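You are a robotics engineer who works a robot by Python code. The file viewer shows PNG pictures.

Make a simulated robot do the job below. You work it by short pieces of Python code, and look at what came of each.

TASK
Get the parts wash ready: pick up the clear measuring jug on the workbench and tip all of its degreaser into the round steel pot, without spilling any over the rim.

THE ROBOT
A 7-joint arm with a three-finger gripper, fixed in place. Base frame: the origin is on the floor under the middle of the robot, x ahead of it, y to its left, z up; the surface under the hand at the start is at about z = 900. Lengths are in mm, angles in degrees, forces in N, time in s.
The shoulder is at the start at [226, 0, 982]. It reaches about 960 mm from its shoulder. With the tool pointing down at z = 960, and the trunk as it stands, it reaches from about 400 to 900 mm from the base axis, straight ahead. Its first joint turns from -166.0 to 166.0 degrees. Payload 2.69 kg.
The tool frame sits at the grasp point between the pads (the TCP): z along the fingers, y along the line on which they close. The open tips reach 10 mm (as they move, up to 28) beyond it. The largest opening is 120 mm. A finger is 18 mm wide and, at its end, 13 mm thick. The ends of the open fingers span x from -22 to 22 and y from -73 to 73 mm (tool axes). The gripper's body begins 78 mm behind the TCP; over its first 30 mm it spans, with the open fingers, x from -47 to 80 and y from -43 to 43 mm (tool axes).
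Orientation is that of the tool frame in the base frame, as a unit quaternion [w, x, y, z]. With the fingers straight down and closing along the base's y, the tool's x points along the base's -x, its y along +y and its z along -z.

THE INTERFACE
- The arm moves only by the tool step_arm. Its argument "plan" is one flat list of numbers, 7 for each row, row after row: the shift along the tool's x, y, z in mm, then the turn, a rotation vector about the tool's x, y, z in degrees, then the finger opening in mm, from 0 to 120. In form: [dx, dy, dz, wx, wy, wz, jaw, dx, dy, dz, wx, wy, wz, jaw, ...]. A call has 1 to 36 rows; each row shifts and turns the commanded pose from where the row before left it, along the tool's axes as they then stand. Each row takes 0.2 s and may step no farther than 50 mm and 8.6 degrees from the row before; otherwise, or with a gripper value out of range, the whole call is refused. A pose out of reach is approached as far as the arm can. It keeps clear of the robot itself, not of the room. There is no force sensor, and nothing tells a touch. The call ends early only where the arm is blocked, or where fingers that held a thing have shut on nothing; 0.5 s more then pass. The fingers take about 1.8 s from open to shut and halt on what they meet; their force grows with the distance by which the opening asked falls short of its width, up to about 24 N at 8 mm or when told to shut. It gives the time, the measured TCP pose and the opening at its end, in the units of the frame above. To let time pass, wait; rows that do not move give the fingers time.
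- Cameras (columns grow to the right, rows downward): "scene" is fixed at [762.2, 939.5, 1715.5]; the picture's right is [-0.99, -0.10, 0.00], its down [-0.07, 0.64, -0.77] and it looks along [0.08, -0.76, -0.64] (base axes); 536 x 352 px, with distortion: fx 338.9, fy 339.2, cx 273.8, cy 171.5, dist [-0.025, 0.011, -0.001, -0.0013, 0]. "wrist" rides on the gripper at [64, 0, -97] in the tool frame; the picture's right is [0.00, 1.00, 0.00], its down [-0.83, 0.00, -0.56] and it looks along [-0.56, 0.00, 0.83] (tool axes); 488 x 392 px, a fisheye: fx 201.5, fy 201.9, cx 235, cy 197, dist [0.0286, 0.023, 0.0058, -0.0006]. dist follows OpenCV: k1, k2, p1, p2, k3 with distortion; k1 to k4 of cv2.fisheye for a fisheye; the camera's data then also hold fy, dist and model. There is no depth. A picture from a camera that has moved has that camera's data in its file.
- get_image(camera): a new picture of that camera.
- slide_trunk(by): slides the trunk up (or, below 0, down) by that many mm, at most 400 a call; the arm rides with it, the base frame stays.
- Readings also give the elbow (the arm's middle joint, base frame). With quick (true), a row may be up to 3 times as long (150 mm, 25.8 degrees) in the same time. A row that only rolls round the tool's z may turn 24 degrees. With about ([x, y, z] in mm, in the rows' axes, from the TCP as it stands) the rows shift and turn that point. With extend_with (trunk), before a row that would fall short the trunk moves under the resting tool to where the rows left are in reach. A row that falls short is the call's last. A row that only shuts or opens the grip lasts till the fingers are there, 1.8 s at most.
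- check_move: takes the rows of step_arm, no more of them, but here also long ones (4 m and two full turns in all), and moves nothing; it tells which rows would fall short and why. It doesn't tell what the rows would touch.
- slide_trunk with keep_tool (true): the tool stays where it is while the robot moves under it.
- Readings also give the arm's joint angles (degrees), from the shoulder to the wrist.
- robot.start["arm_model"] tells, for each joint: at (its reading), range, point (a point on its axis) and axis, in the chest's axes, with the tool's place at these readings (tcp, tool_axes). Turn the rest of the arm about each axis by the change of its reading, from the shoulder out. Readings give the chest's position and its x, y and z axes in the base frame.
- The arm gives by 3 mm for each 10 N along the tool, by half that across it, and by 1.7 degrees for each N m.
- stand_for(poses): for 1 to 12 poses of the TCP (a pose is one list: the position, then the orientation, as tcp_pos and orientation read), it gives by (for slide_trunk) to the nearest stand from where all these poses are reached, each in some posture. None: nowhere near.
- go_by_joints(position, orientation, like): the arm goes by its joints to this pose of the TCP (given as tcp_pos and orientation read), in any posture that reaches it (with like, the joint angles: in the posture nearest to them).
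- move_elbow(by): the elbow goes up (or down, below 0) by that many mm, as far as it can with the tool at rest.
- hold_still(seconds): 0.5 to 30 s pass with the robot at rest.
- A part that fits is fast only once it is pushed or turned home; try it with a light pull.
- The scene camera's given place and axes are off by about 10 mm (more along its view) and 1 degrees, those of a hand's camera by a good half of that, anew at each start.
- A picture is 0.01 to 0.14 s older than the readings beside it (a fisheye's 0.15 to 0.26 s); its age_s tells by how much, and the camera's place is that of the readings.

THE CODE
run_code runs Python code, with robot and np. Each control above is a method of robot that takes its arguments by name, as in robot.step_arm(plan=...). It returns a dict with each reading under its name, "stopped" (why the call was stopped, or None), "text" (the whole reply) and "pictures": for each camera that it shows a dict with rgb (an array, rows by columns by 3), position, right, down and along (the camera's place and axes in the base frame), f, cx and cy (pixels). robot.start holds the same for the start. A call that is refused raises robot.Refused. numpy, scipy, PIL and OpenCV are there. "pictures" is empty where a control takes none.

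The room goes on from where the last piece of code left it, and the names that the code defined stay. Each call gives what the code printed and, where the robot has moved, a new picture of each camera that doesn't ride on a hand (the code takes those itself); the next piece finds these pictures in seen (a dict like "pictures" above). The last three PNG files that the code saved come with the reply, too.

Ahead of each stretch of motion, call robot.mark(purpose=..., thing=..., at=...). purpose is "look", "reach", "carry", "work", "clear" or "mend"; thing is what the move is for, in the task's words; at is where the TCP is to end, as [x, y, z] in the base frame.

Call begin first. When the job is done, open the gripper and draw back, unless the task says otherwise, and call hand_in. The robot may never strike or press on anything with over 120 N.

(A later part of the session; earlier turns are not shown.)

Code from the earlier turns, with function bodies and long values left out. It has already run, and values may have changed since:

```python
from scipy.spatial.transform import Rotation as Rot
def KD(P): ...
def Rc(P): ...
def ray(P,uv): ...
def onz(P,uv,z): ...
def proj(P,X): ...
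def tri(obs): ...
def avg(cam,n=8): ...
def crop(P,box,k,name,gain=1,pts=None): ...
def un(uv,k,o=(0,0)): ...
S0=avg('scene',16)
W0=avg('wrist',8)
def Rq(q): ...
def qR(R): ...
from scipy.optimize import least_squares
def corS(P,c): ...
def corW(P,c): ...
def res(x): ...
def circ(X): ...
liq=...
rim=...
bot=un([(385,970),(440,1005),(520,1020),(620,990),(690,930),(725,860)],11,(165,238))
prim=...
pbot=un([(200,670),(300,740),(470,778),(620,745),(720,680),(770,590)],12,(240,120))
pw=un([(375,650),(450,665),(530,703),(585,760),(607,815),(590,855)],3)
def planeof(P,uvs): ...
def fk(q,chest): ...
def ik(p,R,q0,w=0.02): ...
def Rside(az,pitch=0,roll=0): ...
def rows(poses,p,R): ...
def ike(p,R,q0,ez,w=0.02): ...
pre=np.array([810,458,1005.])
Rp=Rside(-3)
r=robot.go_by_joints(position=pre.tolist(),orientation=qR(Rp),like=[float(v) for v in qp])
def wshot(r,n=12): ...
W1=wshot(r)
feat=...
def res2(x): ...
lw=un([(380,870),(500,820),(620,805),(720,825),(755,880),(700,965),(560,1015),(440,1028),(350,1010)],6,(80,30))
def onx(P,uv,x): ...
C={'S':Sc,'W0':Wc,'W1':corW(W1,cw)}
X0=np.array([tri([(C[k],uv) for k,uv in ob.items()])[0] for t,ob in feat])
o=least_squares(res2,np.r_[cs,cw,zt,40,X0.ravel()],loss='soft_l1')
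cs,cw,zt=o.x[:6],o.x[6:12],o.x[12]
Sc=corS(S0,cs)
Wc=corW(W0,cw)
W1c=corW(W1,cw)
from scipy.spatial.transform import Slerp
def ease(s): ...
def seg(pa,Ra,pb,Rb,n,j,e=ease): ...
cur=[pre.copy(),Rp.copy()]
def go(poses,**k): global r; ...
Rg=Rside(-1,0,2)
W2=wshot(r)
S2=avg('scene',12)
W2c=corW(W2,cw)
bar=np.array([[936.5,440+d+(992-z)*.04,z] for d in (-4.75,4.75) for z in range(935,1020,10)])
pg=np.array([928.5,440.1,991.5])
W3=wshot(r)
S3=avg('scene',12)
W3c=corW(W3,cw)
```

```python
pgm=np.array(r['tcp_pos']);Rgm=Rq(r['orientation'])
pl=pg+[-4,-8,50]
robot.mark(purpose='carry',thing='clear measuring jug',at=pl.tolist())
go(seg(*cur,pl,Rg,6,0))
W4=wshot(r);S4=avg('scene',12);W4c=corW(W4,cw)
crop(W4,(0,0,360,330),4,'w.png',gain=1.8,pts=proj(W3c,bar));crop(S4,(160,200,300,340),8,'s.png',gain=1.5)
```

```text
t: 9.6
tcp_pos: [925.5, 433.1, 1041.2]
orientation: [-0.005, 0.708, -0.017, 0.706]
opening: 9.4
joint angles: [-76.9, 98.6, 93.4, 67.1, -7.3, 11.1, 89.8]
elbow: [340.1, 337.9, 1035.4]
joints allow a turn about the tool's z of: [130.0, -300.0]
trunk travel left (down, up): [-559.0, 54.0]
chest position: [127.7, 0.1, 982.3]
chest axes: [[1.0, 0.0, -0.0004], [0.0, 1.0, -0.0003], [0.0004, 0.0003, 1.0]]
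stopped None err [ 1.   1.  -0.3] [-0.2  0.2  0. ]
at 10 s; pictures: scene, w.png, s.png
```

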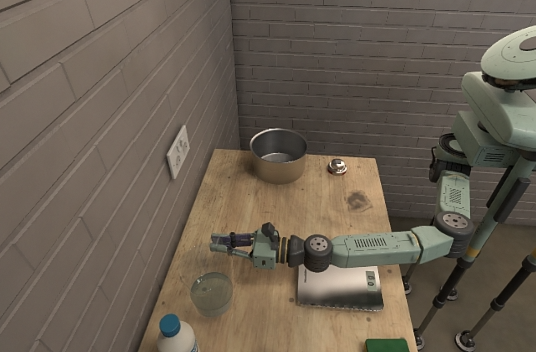

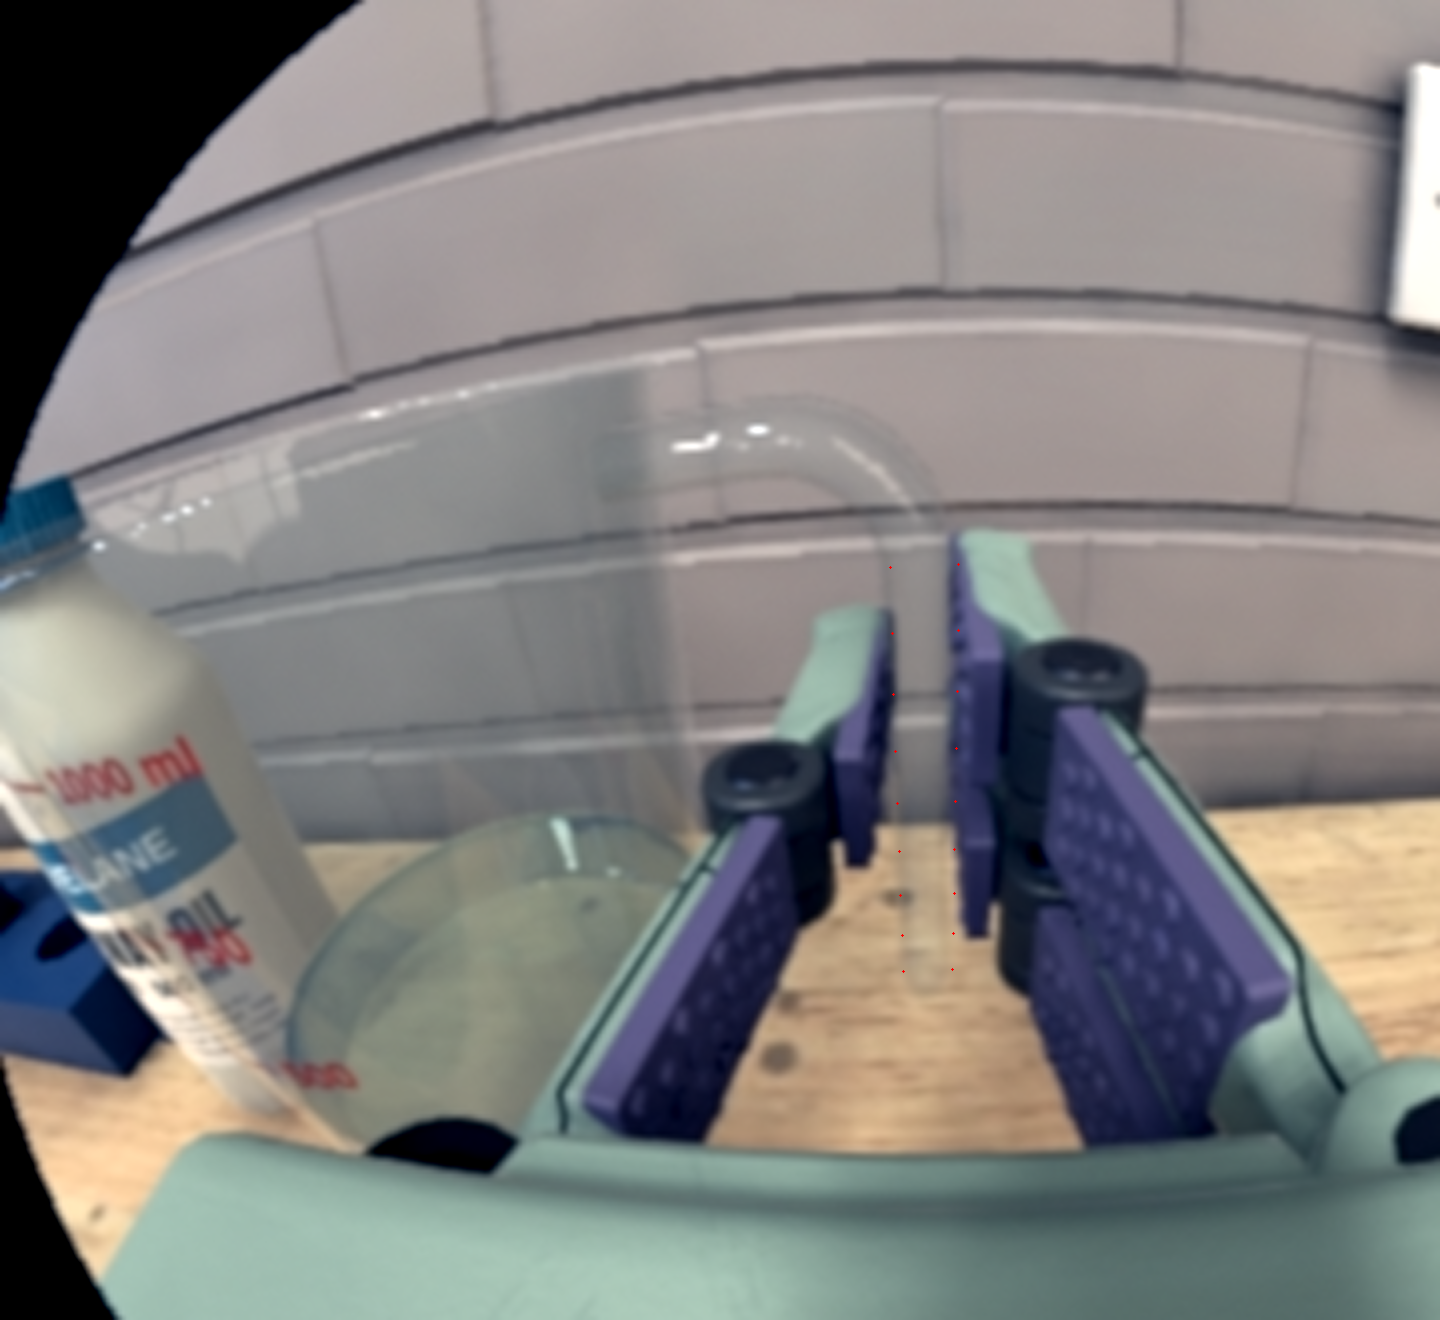

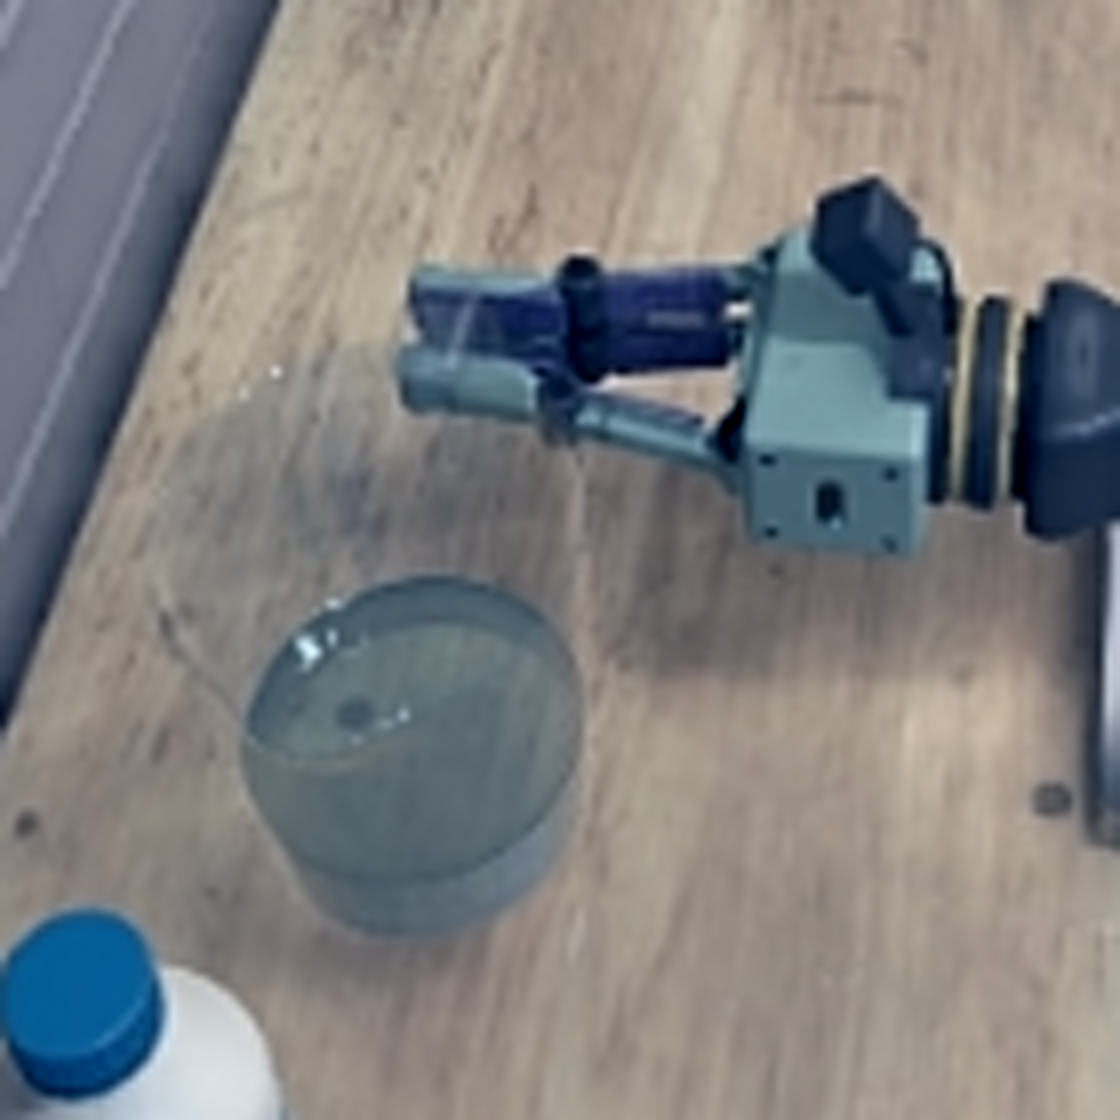

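```python
jc=np.array([938.5,535.,0]);lipw=np.array([939.5,604,1044.])
J=np.array([[jc[0]+(46+13.5*h)*np.cos(a),jc[1]+(46+13.5*h)*np.sin(a),897+148*h] for h in np.linspace(0,1,30) for a in np.linspace(0,2*np.pi,48)]+[[jc[0]+rr*np.cos(a),jc[1]+rr*np.sin(a),897] for rr in (0,10,20,30,40) for a in np.linspace(0,2*np.pi,24)]+[lipw-np.array([0,14,30])*s for s in np.linspace(0,1,5)])
Jt=(J-pgm)@Rgm;lipt=(lipw-pgm)@Rgm;print(lipt)
pot=np.array([822,-50,1006.]);PR=np.array([pot+[103*np.cos(a),103*np.sin(a),0] for a in np.linspace(0,2*np.pi,200)])
from scipy.spatial import cKDTree
tree=cKDTree(PR)
def clear(p,R): return tree.query(Jt@R.T+p)[0].min()-4
def pourpose(th,az):
    R=Rside(az,0,2-th);d=np.array([-np.sin(np.radians(az)),np.cos(np.radians(az)),0])
    lip=pot+d*np.interp(th,[40,60,90,115],[-35,-35,-28,-18])+[0,0,np.interp(th,[0,40,50,60,70,80,90,115],[180,88,68,52,39,29,24,24])]
    return lip-R@lipt,R,0
def carry(pa,az0,az,th1,n):
    pe,Re,_=pourpose(th1,az);out=[]
    c1=np.array([pa[0]-25,pa[1]-110,1140]);c2=np.array([pe[0]+15,pe[1]+260,pe[2]+5])
    for i in range(1,n+1):
        s=ease(i/n);p=(1-s)**3*pa+3*s*(1-s)**2*c1+3*s*s*(1-s)*c2+s**3*pe
        th=th1*ease(np.clip((i/n-.55)/.45,0,1))
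        out.append((p,Rside(az0+(az-az0)*s,0,2-th),0))
    return out
chest=np.array(r['chest position'])
for az in (-5,-15,-25):
    q=np.array(r['joint angles']);Cp=carry(cur[0],-1,az,42,28);print(az)
    for i,(p,R,_) in enumerate(Cp+[pourpose(t,az) for t in np.linspace(45,114,24)]):
        q,e=ik(p,R,q)
        if i%4==3: print(i,p,q,round(e,1),fk(q,chest)[2][3],round(clear(p,R)))
    print(robot.check_move(plan=rows(Cp+[pourpose(t,az) for t in np.linspace(50,114,8)],*cur))['text'])
```

```text
[  45.6 -165.     8. ]
-5
3 [ 919.8  412.1 1057.2] [-78.8 100.7  93.   72.3  -8.    7.9  88.8] 0.0 [ 331.   340.5 1047.7] 408
7 [ 903.4  345.9 1091.9] [-82.7 106.3  91.3  85.9 -10.5  -1.3  86.1] 0.0 [ 306.8  338.5 1082.8] 343
11 [ 874.3  227.5 1126.7] [-85.6 113.8  86.5 104.5 -14.8 -16.7  82.5] 0.0 [ 288.1  325.  1129.5] 225
15 [ 840.4   72.7 1150.1] [-81.1 122.9  80.1 119.8 -21.9 -36.5  77.7] 0.0 [ 308.2  290.2 1182.9] 81
19 [ 813.8  -81.6 1160.1] [-62.5 124.   75.4 124.3 -31.  -59.7  69.8] 0.0 [ 393.6  244.6 1191. ] 32
23 [ 800.5 -195.8 1161.7] [-41.6 122.4  77.5 119.9 -32.3 -75.4  53.5] 0.0 [ 475.1  173.3 1181.4] 6
27 [ 797.4 -239.3 1161.1] [-32.9 120.2  78.7 116.6 -31.1 -80.6  45.7] 0.0 [ 504.9  138.  1169.4] 21
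31 [ 799.  -221.2 1169.6] [-35.1 116.   74.6 117.4 -30.  -81.   38.6] 0.0 [ 508.6  156.  1148.5] 24
35 [ 801.2 -195.7 1178.5] [-38.  111.3  70.2 118.4 -29.2 -80.7  32.1] 0.0 [ 508.9  177.7 1124.5] 25
39 [ 804.  -163.8 1186.1] [-41.3 106.2  65.7 119.6 -28.7 -79.9  26.1] 0.0 [ 505.7  201.2 1096.7] 28
43 [ 807.1 -128.3 1193.3] [-44.3 100.8  61.1 120.5 -28.8 -78.6  20.6] 0.0 [ 499.9  223.  1066.5] 36
47 [ 810.6  -88.6 1200.4] [-47.3  95.3  56.5 120.9 -29.8 -76.9  15.9] 0.0 [ 491.4  242.1 1034.9] 52
51 [ 814.1  -48.2 1200.1] [-49.8  89.3  52.5 121.2 -30.6 -75.   11.1] 0.0 [481.7 257.1 999.7] 68
every row is in reach
-15
3 [ 919.5  412.2 1057.2] [-78.8 100.7  93.   71.9  -8.    8.9  88.8] 0.0 [ 331.3  340.5 1047.4] 408
7 [ 900.   346.7 1091.9] [-83.1 106.   91.2  85.1 -10.2   2.   86.2] 0.0 [ 304.3  339.6 1080.9] 344
11 [ 863.2  229.9 1126.7] [-87.9 112.7  85.8 104.2 -13.9 -10.5  82.8] 0.0 [ 275.1  329.8 1123.5] 226
15 [ 819.1   77.4 1150.1] [-86.9 120.4  77.8 121.6 -19.7 -27.4  77.9] 0.0 [ 278.8  304.4 1171. ] 82
19 [ 784.6  -75.2 1160.1] [-72.6 124.   71.6 129.1 -29.4 -47.7  67.6] 0.0 [ 346.9  268.9 1192.9] 30
23 [ 768.3 -188.7 1161.7] [-52.5 123.2  72.6 127.2 -32.6 -63.5  51.6] 0.0 [ 434.4  214.  1188.1] 4
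27 [ 764.9 -232.2 1161.1] [-43.5 121.4  73.9 124.7 -32.2 -69.   43.7] 0.0 [ 470.1  183.7 1178.2] 21
31 [ 769.6 -214.6 1169.6] [-45.1 116.4  70.5 124.6 -32.3 -69.1  37.7] 0.0 [ 475.3  201.3 1152.8] 24
35 [ 776.2 -189.8 1178.5] [-47.3 111.   66.7 124.5 -32.8 -68.3  32.2] 0.0 [ 476.2  221.2 1124.5] 25
39 [ 784.5 -159.  1186.1] [-49.7 105.4  63.1 124.1 -33.7 -66.8  27.4] 0.0 [ 473.3  241.3 1093.4] 28
43 [ 793.7 -124.6 1193.3] [-52.   99.9  59.4 123.3 -35.5 -65.   23. ] 0.0 [ 468.   258.6 1061.8] 36
47 [ 804.   -86.  1200.4] [-54.2  94.6  55.7 121.7 -38.2 -62.8  19.3] 0.0 [ 460.5  272.6 1031.1] 52
51 [ 814.5  -46.8 1200.1] [-55.9  89.2  52.7 120.1 -40.7 -60.7  15.5] 0.0 [452.8 282.8 998.7] 68
every row is in reach
-25
3 [ 919.2  412.3 1057.2] [-78.7 100.7  93.   71.4  -7.9   9.8  88.8] 0.0 [ 331.7  340.4 1047.1] 408
7 [ 896.9  348.  1091.9] [-83.4 105.7  91.1  84.  -10.    5.3  86.2] 0.0 [ 302.5  340.5 1079. ] 344
11 [ 852.6  234.3 1126.7] [-89.8 111.5  85.3 103.3 -13.1  -3.8  83.1] 0.0 [ 264.   333.7 1117.2] 228
15 [ 798.9   85.8 1150.1] [-91.9 117.6  76.3 122.  -17.8 -17.3  78.6] 0.0 [ 251.5  316.2 1156.6] 85
19 [ 757.   -63.8 1160.1] [-81.9 121.4  68.4 132.2 -27.1 -34.5  67.4] 0.0 [ 302.5  292.9 1181.1] 27
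23 [ 737.8 -176.1 1161.7] [-63.4 121.   67.6 132.5 -31.9 -49.9  51.9] 0.0 [ 391.8  255.3 1179.3] 2
27 [ 734.1 -219.5 1161.1] [-54.4 119.5  68.7 130.8 -32.2 -55.7  44.2] 0.0 [ 433.   230.7 1170.7] 21
31 [ 741.8 -203.  1169.6] [-55.1 114.4  66.2 129.8 -34.2 -55.2  39.2] 0.0 [ 438.3  245.8 1143.9] 24
35 [ 752.6 -179.8 1178.5] [-56.4 109.2  63.6 128.4 -36.7 -53.9  34.9] 0.0 [ 439.3  261.5 1115.6] 25
39 [ 766.1 -150.8 1186.1] [-58.  104.1  61.2 126.5 -39.9 -51.9  31.1] 0.0 [ 436.8  276.4 1086.3] 28
43 [ 781.2 -118.5 1193.3] [-59.5  99.4  58.9 123.9 -43.9 -49.6  27.9] 0.0 [ 432.4  288.3 1059.1] 36
47 [ 798.1  -82.4 1200.4] [-60.9  95.3  56.7 120.5 -49.  -47.2  25.4] 0.0 [ 426.9  297.4 1035. ] 52
51 [ 815.2  -45.6 1200.1] [-62.   91.2  55.  117.  -53.8 -45.2  22.9] 0.0 [ 422.2  303.8 1010.1] 68
every row is in reach
at 10 s; pictures: scene
```

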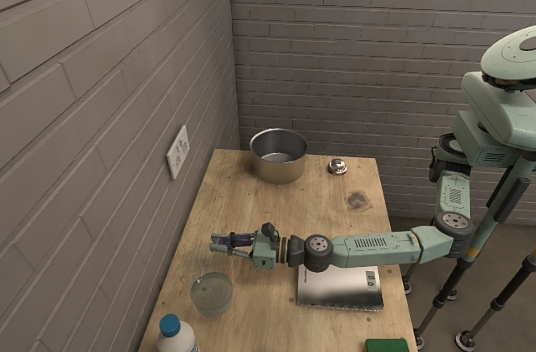

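```python
def pourpose(th,az):
    R=Rside(az,0,2-th);d=np.array([-np.sin(np.radians(az)),np.cos(np.radians(az)),0])
    lip=pot+d*np.interp(th,[40,60,90,115],[-35,-35,-28,-18])+[0,0,np.interp(th,[0,40,50,60,70,80,90,115],[180,95,70,52,39,29,24,24])]
    return lip-R@lipt,R,0
def carry(pa,az0,az,th1,n):
    pe,Re,_=pourpose(th1,az);out=[]
    c1=np.array([pa[0]-25,pa[1]-110,1140]);c2=np.array([pe[0]+25,pe[1]+240,pe[2]+45])
    for i in range(1,n+1):
        s=ease(i/n);p=(1-s)**3*pa+3*s*(1-s)**2*c1+3*s*s*(1-s)*c2+s**3*pe
        th=th1*ease(np.clip((i/n-.6)/.4,0,1))
        out.append((p,Rside(az0+(az-az0)*s,0,2-th),0))
    return out
az=-20;Cp=carry(cur[0],-1,az,40,28);cl=[round(clear(p,R)) for p,R,_ in Cp];print(cl)
ck=robot.check_move(plan=rows(Cp+[pourpose(t,az) for t in np.linspace(50,114,8)],*cur))['text'];print(ck)
if min(cl)>=20 and ck.startswith('every'):
    robot.mark(purpose='carry',thing='clear measuring jug',at=Cp[-1][0].tolist())
    go(Cp)
    W5=wshot(r,6);S5=avg('scene',8);W5c=corW(W5,cw)
    lipn=W5['R']@lipt+W5['tcp'];print(lipn)
    crop(W5,(0,0,488,392),3,'w.png',gain=1.5,pts=proj(W5c,np.r_[PR,[lipn]]));crop(S5,(230,60,350,200),8,'s.png',gain=1.5,pts=proj(Sc,np.r_[PR[::4],[lipn]]))
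```

```text
[426, 422, 416, 408, 396, 382, 364, 342, 317, 289, 257, 223, 187, 152, 118, 90, 73, 71, 66, 58, 61, 52, 36, 19, 4, 16, 23, 25]
every row is in reach
at 10 s; pictures: scene
```

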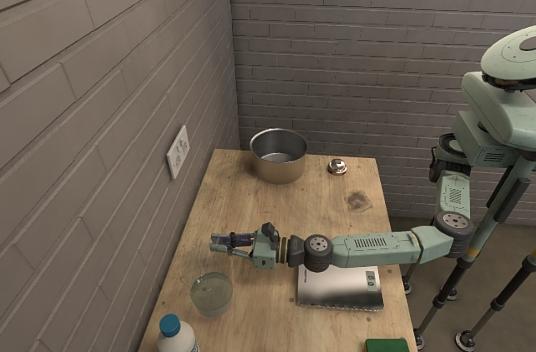

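```python
def pourpose(th,az):
    R=Rside(az,0,2-th);d=np.array([-np.sin(np.radians(az)),np.cos(np.radians(az)),0])
    lip=pot+d*np.interp(th,[40,60,90,115],[-35,-35,-28,-18])+[0,0,np.interp(th,[0,30,40,50,60,70,80,90,115],[185,150,112,78,54,39,29,24,24])]
    return lip-R@lipt,R,0
def carry(pa,az0,az,th1,n):
    pe,Re,_=pourpose(th1,az);out=[]
    c1=np.array([pa[0]-25,pa[1]-110,1120]);c2=np.array([pe[0]+35,pe[1]+240,pe[2]])
    for i in range(1,n+1):
        s=ease(i/n);p=(1-s)**3*pa+3*s*(1-s)**2*c1+3*s*s*(1-s)*c2+s**3*pe
        th=th1*ease(np.clip((i/n-.6)/.4,0,1))
        out.append((p,Rside(az0+(az-az0)*s,0,2-th),0))
    return out
Cp=carry(cur[0],-1,az,30,28);cl=[round(clear(p,R)) for p,R,_ in Cp];print(cl,[round(clear(*pourpose(t,az)[:2])) for t in range(30,116,5)])
ck=robot.check_move(plan=rows(Cp+[pourpose(t,az) for t in np.linspace(40,114,8)],*cur))['text'];print(ck)
if min(cl)>=20 and ck.startswith('every'):
    robot.mark(purpose='carry',thing='clear measuring jug',at=Cp[-1][0].tolist())
    go(Cp)
    W5=wshot(r,6);S5=avg('scene',8);W5c=corW(W5,cw)
    lipn=W5['R']@lipt+W5['tcp'];print(lipn)
    crop(W5,(0,0,488,392),3,'w.png',gain=1.5,pts=proj(W5c,np.r_[PR,[lipn]]));crop(S5,(230,60,350,200),8,'s.png',gain=1.5,pts=proj(Sc,np.r_[PR[::4],[lipn]]))
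```

```text
[426, 422, 416, 408, 396, 381, 363, 341, 315, 286, 254, 218, 182, 145, 109, 81, 67, 69, 69, 67, 74, 69, 60, 49, 39, 35, 37, 39] [39, 38, 37, 35, 31, 29, 26, 26, 26, 27, 29, 33, 36, 43, 50, 56, 63, 69]
every row is in reach
t: 15.6
tcp_pos: [745.2, -237.7, 1192.6]
orientation: [0.287, 0.706, 0.049, 0.645]
opening: 9.4
joint angles: [-39.4, 106.2, 61.6, 124.5, -34.1, -73.1, 75.2]
elbow: [510.0, 191.4, 1097.4]
joints allow a turn about the tool's z of: [110.0, -360.0]
trunk travel left (down, up): [-559.0, 54.0]
chest position: [126.5, -0.0, 981.7]
chest axes: [[1.0, 0.0, -0.0004], [0.0, 1.0, 0.0], [0.0004, 0.0, 1.0]]
stopped None err [-0.1 -0.5 -0.6] [ 0.1  0.1 -0. ]
[ 809.9  -83.4 1155.5]
at 16 s; pictures: scene, w.png, s.png
```

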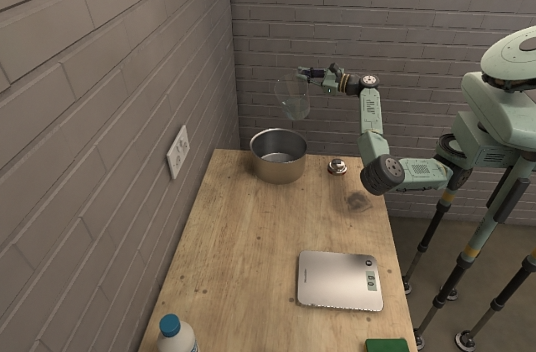

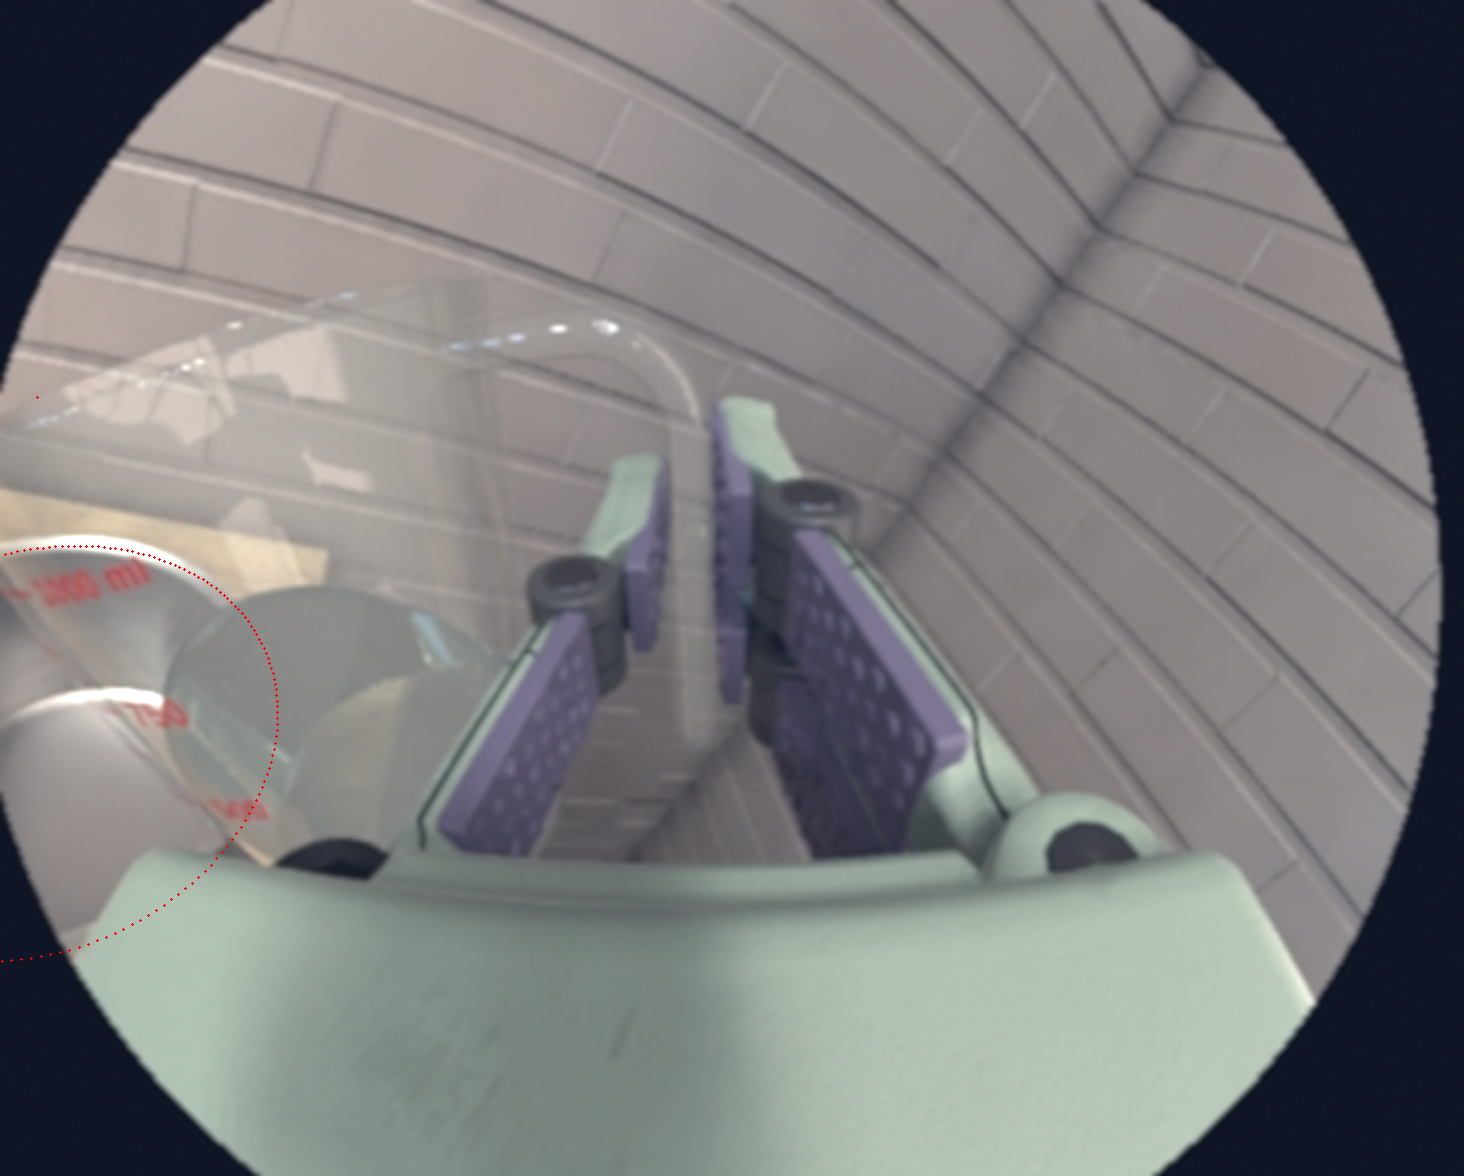

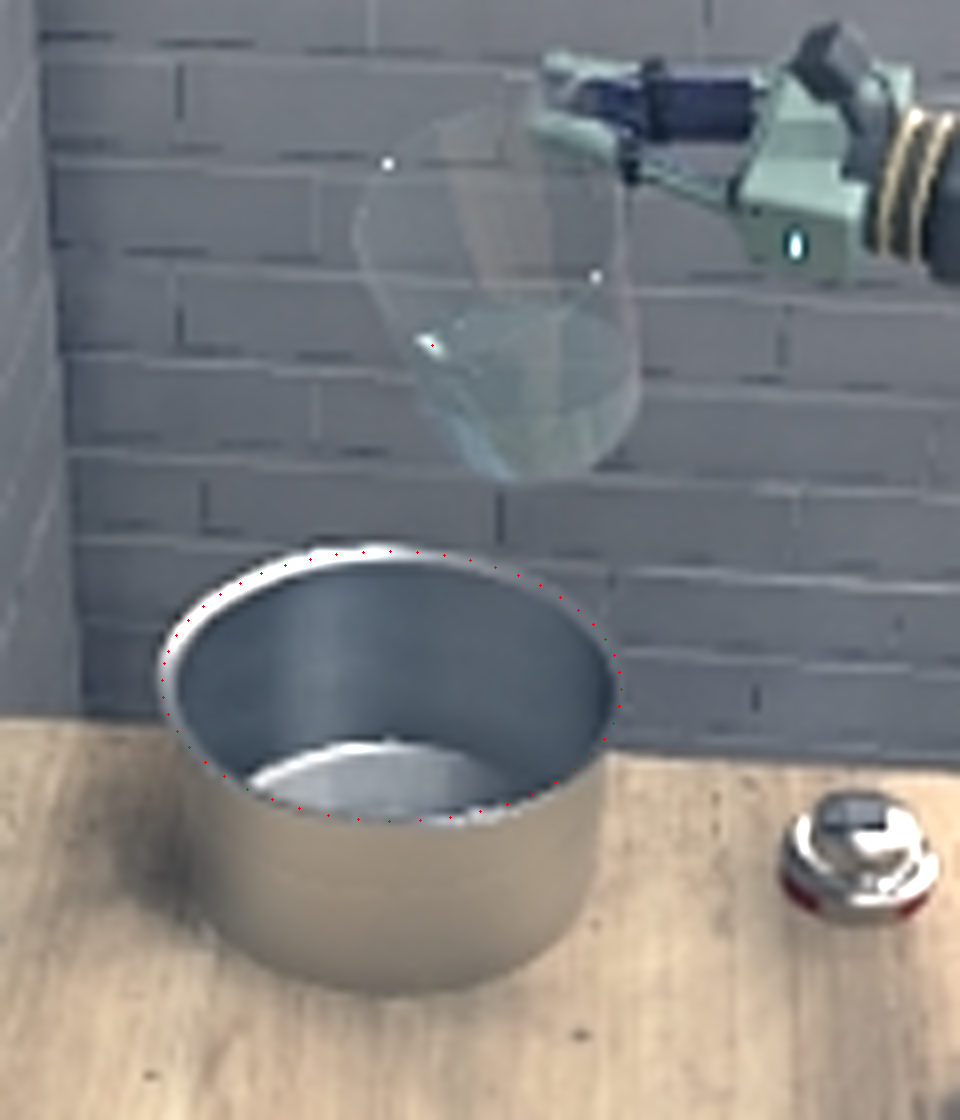

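```python
chest=np.array(r['chest position']);q=np.array(r['joint angles'])
for t in range(32,116,2):
    q,e=ik(*pourpose(t,az)[:2],q)
    if t%10==2: print(t,q,fk(q,chest)[2][3])
Pp=[pourpose(t,az) for t in (31.5,34.5,38,42,45.5,48.5,50.5,52)]
robot.mark(purpose='work',thing='degreaser into the round steel pot',at=Pp[-1][0].tolist())
go(Pp)
def look():
    global W5,S5,W5c
    W5=wshot(r,3);S5=avg('scene',3);W5c=corW(W5,cw)
    lipn=W5['R']@lipt+W5['tcp'];print('lip',lipn)
    crop(W5,(0,40,300,340),4,'w.png',gain=1.5,pts=proj(W5c,np.r_[PR[::4],[lipn]]));crop(S5,(230,60,350,200),8,'s.png',gain=1.5,pts=proj(Sc,[lipn]))
look()
```

```text
32 [-39.1 105.3  61.6 124.8 -33.4 -73.4  73.7] [ 511.9  192.3 1092.9]
42 [-38.8 100.6  60.6 125.9 -31.5 -74.5  67.1] [ 519.   195.9 1064.9]
52 [-39.1  95.8  59.  126.6 -30.3 -74.7  61.4] [ 522.2  201.1 1036.3]
62 [-39.6  91.5  56.4 126.6 -30.5 -74.4  56.5] [ 522.1  206.6 1010.4]
72 [-40.4  87.5  53.  126.  -31.8 -73.5  52.3] [519.2 212.5 987. ]
82 [-41.2  83.7  49.4 124.8 -33.8 -72.5  48.5] [515.2 217.3 965.4]
92 [-41.9  80.4  45.6 123.2 -36.3 -71.4  44.8] [510.8 220.9 946.2]
102 [-42.4  77.4  41.8 121.1 -39.1 -70.3  41.4] [506.  223.5 929. ]
112 [-42.9  74.3  38.3 118.9 -41.7 -69.2  37.9] [500.9 224.9 911.1]
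t: 17.6
tcp_pos: [755.1, -212.3, 1175.2]
orientation: [0.405, 0.682, 0.18, 0.581]
opening: 9.4
joint angles: [-39.2, 95.5, 59.0, 126.6, -30.0, -74.3, 61.9]
elbow: [523.8, 199.9, 1034.6]
joints allow a turn about the tool's z of: [140.0, -360.0]
trunk travel left (down, up): [-559.0, 54.0]
chest position: [126.4, -0.1, 981.7]
chest axes: [[1.0, 0.0, -0.0003], [0.0, 1.0, 0.0001], [0.0003, -0.0001, 1.0]]
stopped None err [ 0.8  0.3 -1.1] [ 0.2 -0.3 -0.1]
lip [ 811.6  -82.2 1079. ]
at 19 s; pictures: scene, w.png, s.png
```

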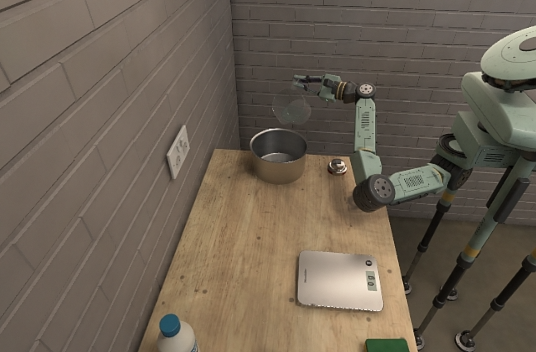

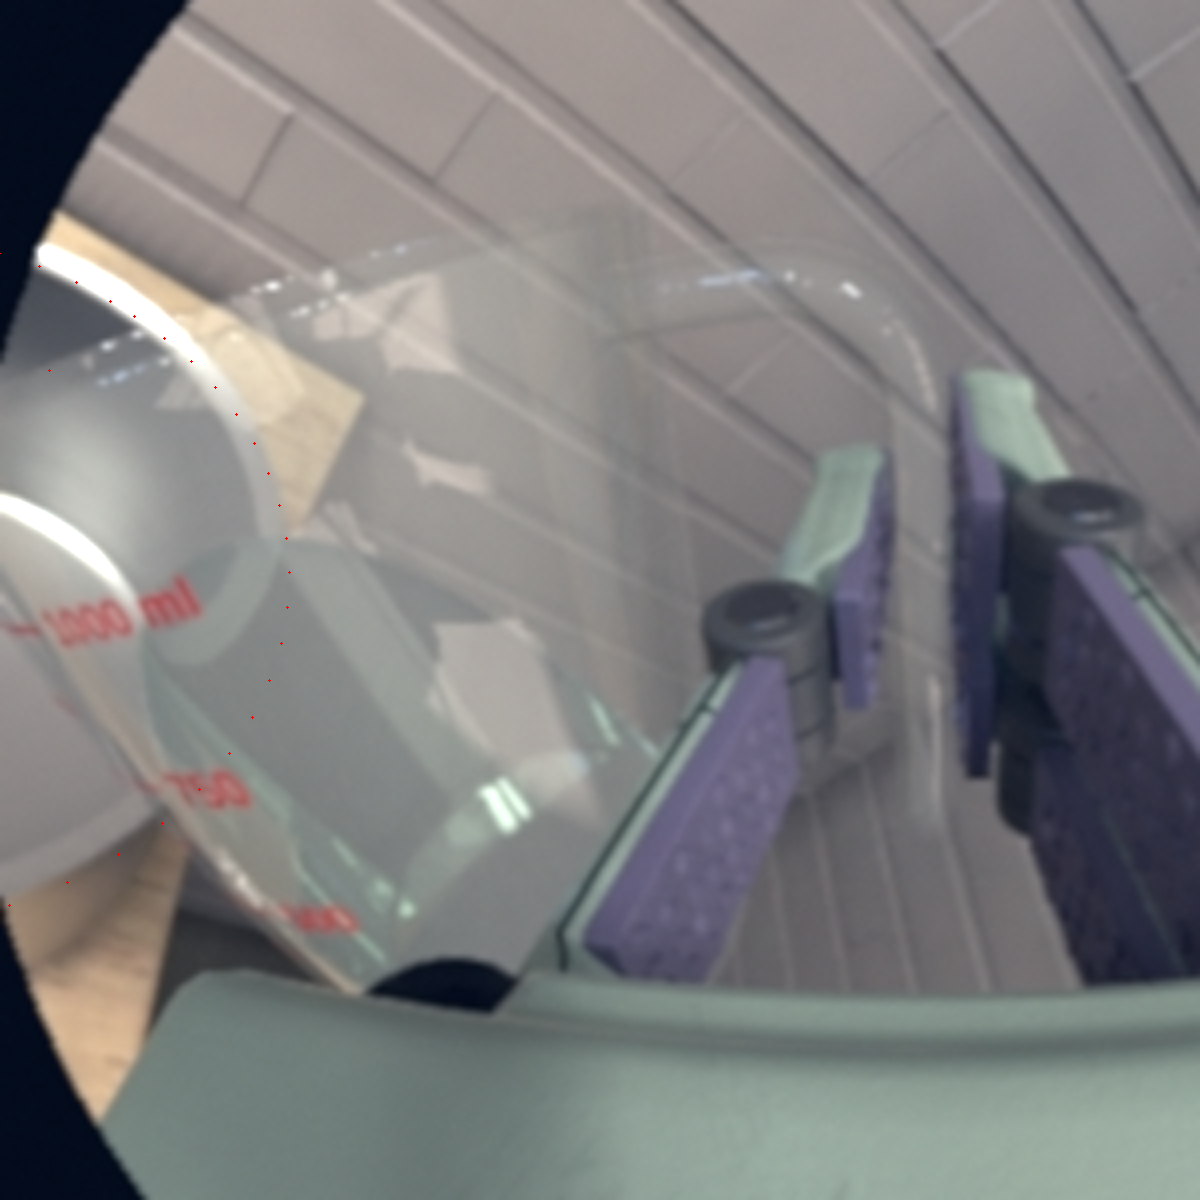

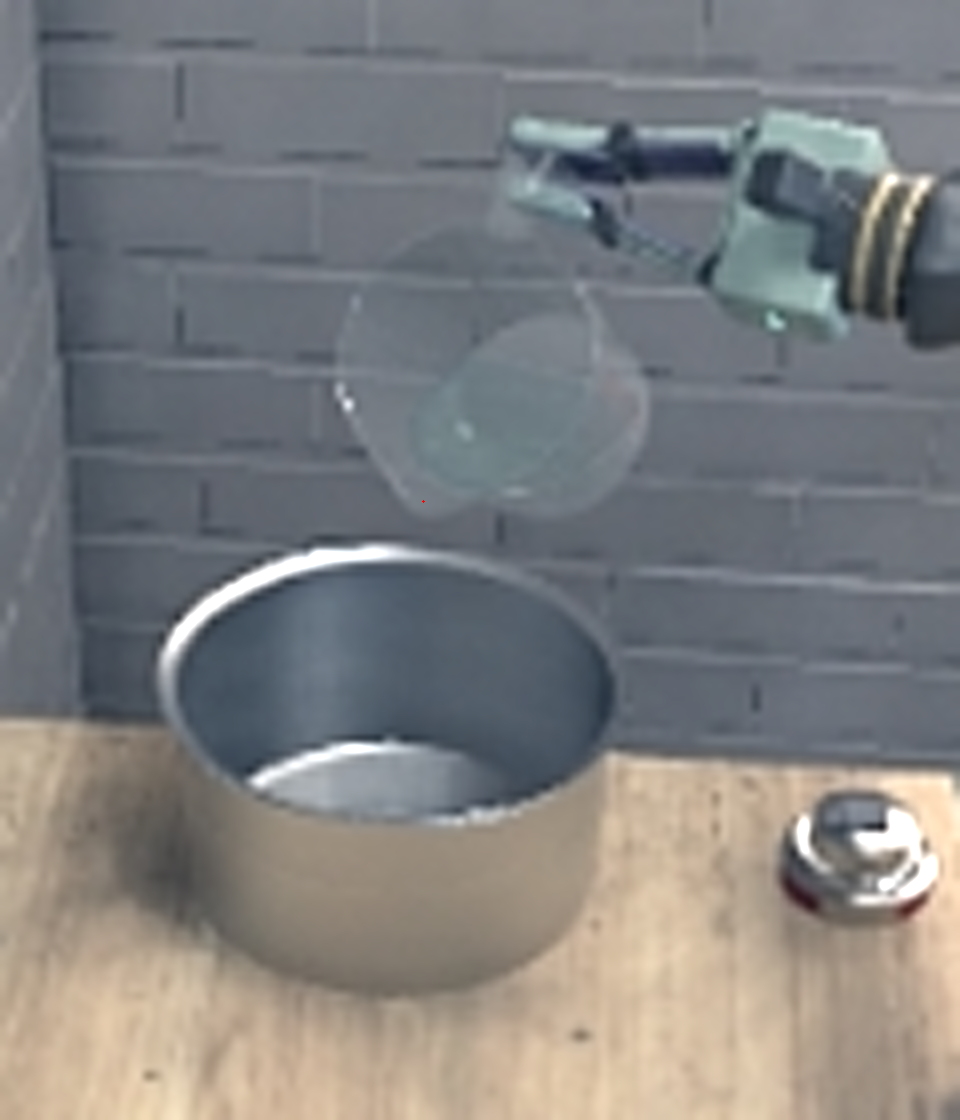

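```python
robot.mark(purpose='work',thing='degreaser into the round steel pot',at=cur[0].tolist())
r=robot.move_elbow(by=130);print(r['text'],r['stopped'])
print(np.array(r['tcp_pos'])-cur[0],np.degrees(Rot.from_matrix(Rq(r['orientation'])@cur[1].T).as_rotvec()))
chest=np.array(r['chest position']);q=np.array(r['joint angles'])
for t in range(54,116,2):
    q,e=ik(*pourpose(t,az)[:2],q)
    if t%10==2: print(t,q,fk(q,chest)[2][3])
print(robot.check_move(plan=rows([pourpose(t,az) for t in range(54,116,2)],*cur))['text'])
look()
```

```text
t: 19.8
tcp_pos: [755.0, -212.8, 1175.0]
orientation: [0.406, 0.683, 0.182, 0.579]
opening: 9.5
joint angles: [-50.2, 117.2, 68.1, 126.6, -34.1, -61.5, 39.7]
elbow: [450.3, 220.0, 1158.8]
trunk travel left (down, up): [-559.0, 54.0]
chest position: [126.6, -0.0, 981.8]
chest axes: [[1.0, 0.0, -0.0006], [0.0, 1.0, 0.0], [0.0006, 0.0, 1.0]] None
[ 0.7 -0.2 -1.3] [ 0.  -0.  -0.1]
62 [-51.3 112.4  66.1 126.7 -34.3 -61.5  34.8] [ 456.6  235.2 1132.1]
72 [-52.9 107.6  63.6 126.  -35.5 -60.2  30.9] [ 455.8  250.8 1105.9]
82 [-54.6 103.1  61.1 124.9 -37.4 -58.7  27.5] [ 452.7  264.6 1080.1]
92 [-56.1  98.9  58.5 123.2 -40.  -56.9  24.5] [ 448.3  276.2 1055.5]
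102 [-57.5  94.9  56.  121.1 -43.2 -55.   21.9] [ 442.9  285.5 1032.1]
112 [-58.7  90.8  54.  119.  -46.2 -53.3  19.2] [ 437.7  292.6 1007.8]
every row is in reach
lip [ 811.1  -83.1 1078. ]
at 20 s; pictures: scene, w.png, s.png
```

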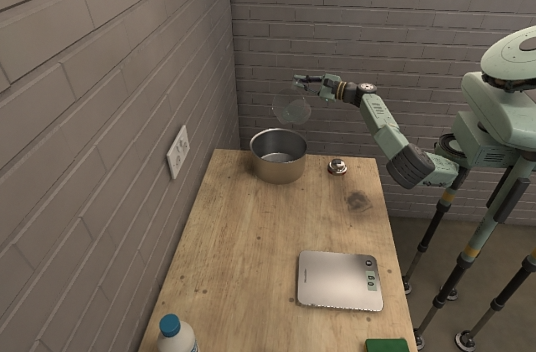

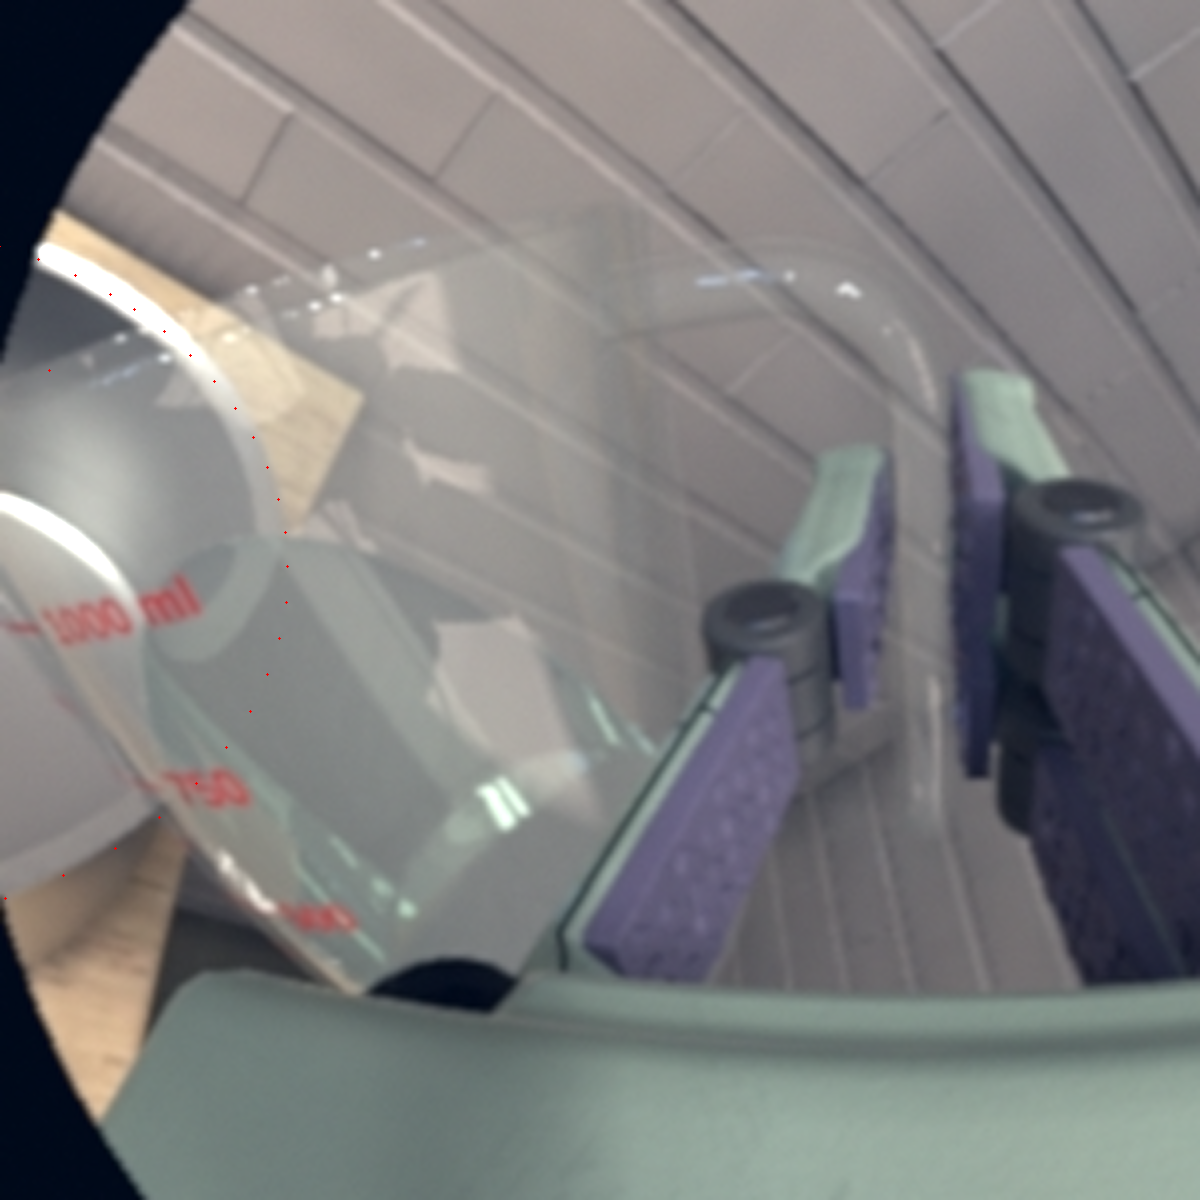

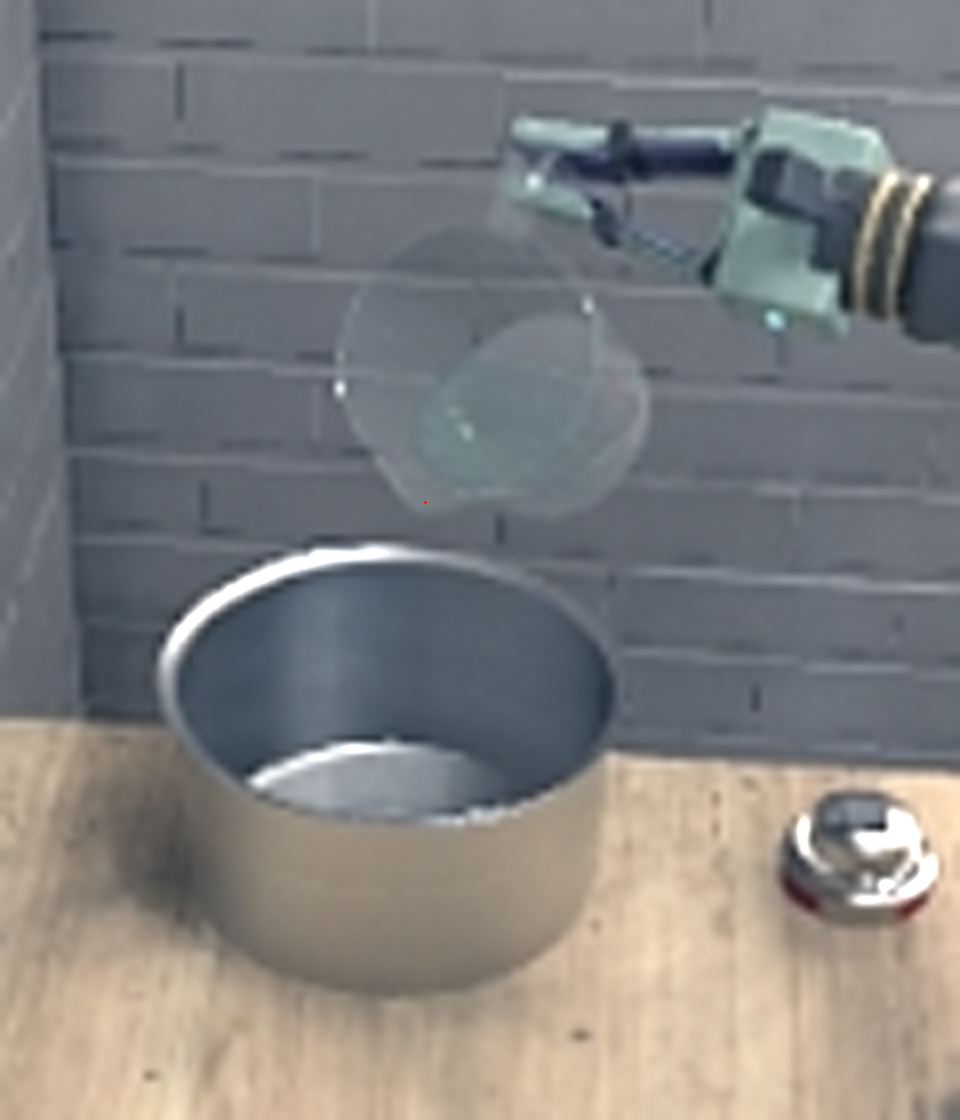

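```python
ths=np.interp(np.arange(1,37),[0,1,4,28,35,36],[52,53,58,86,103.5,105])
Pp=[pourpose(t,az) for t in ths]
robot.mark(purpose='work',thing='degreaser into the round steel pot',at=Pp[-1][0].tolist())
go(Pp);look()
```

```text
t: 28.0
tcp_pos: [804.8, -74.9, 1200.9]
orientation: [0.622, 0.528, 0.47, 0.337]
opening: 9.5
joint angles: [-53.1, 87.2, 50.9, 120.5, -43.1, -60.0, 27.7]
elbow: [466.4, 271.5, 987.2]
joints allow a turn about the tool's z of: [100.0, -330.0]
trunk travel left (down, up): [-559.0, 54.0]
chest position: [125.9, -0.0, 982.1]
chest axes: [[1.0, 0.0, -0.0002], [0.0, 1.0, 0.0], [0.0002, 0.0, 1.0]]
stopped None err [ 0.4 -0.1 -0.2] [-0.2  0.   0.1]
lip [ 814.7  -71.4 1029.8]
at 28 s; pictures: scene, w.png, s.png
```

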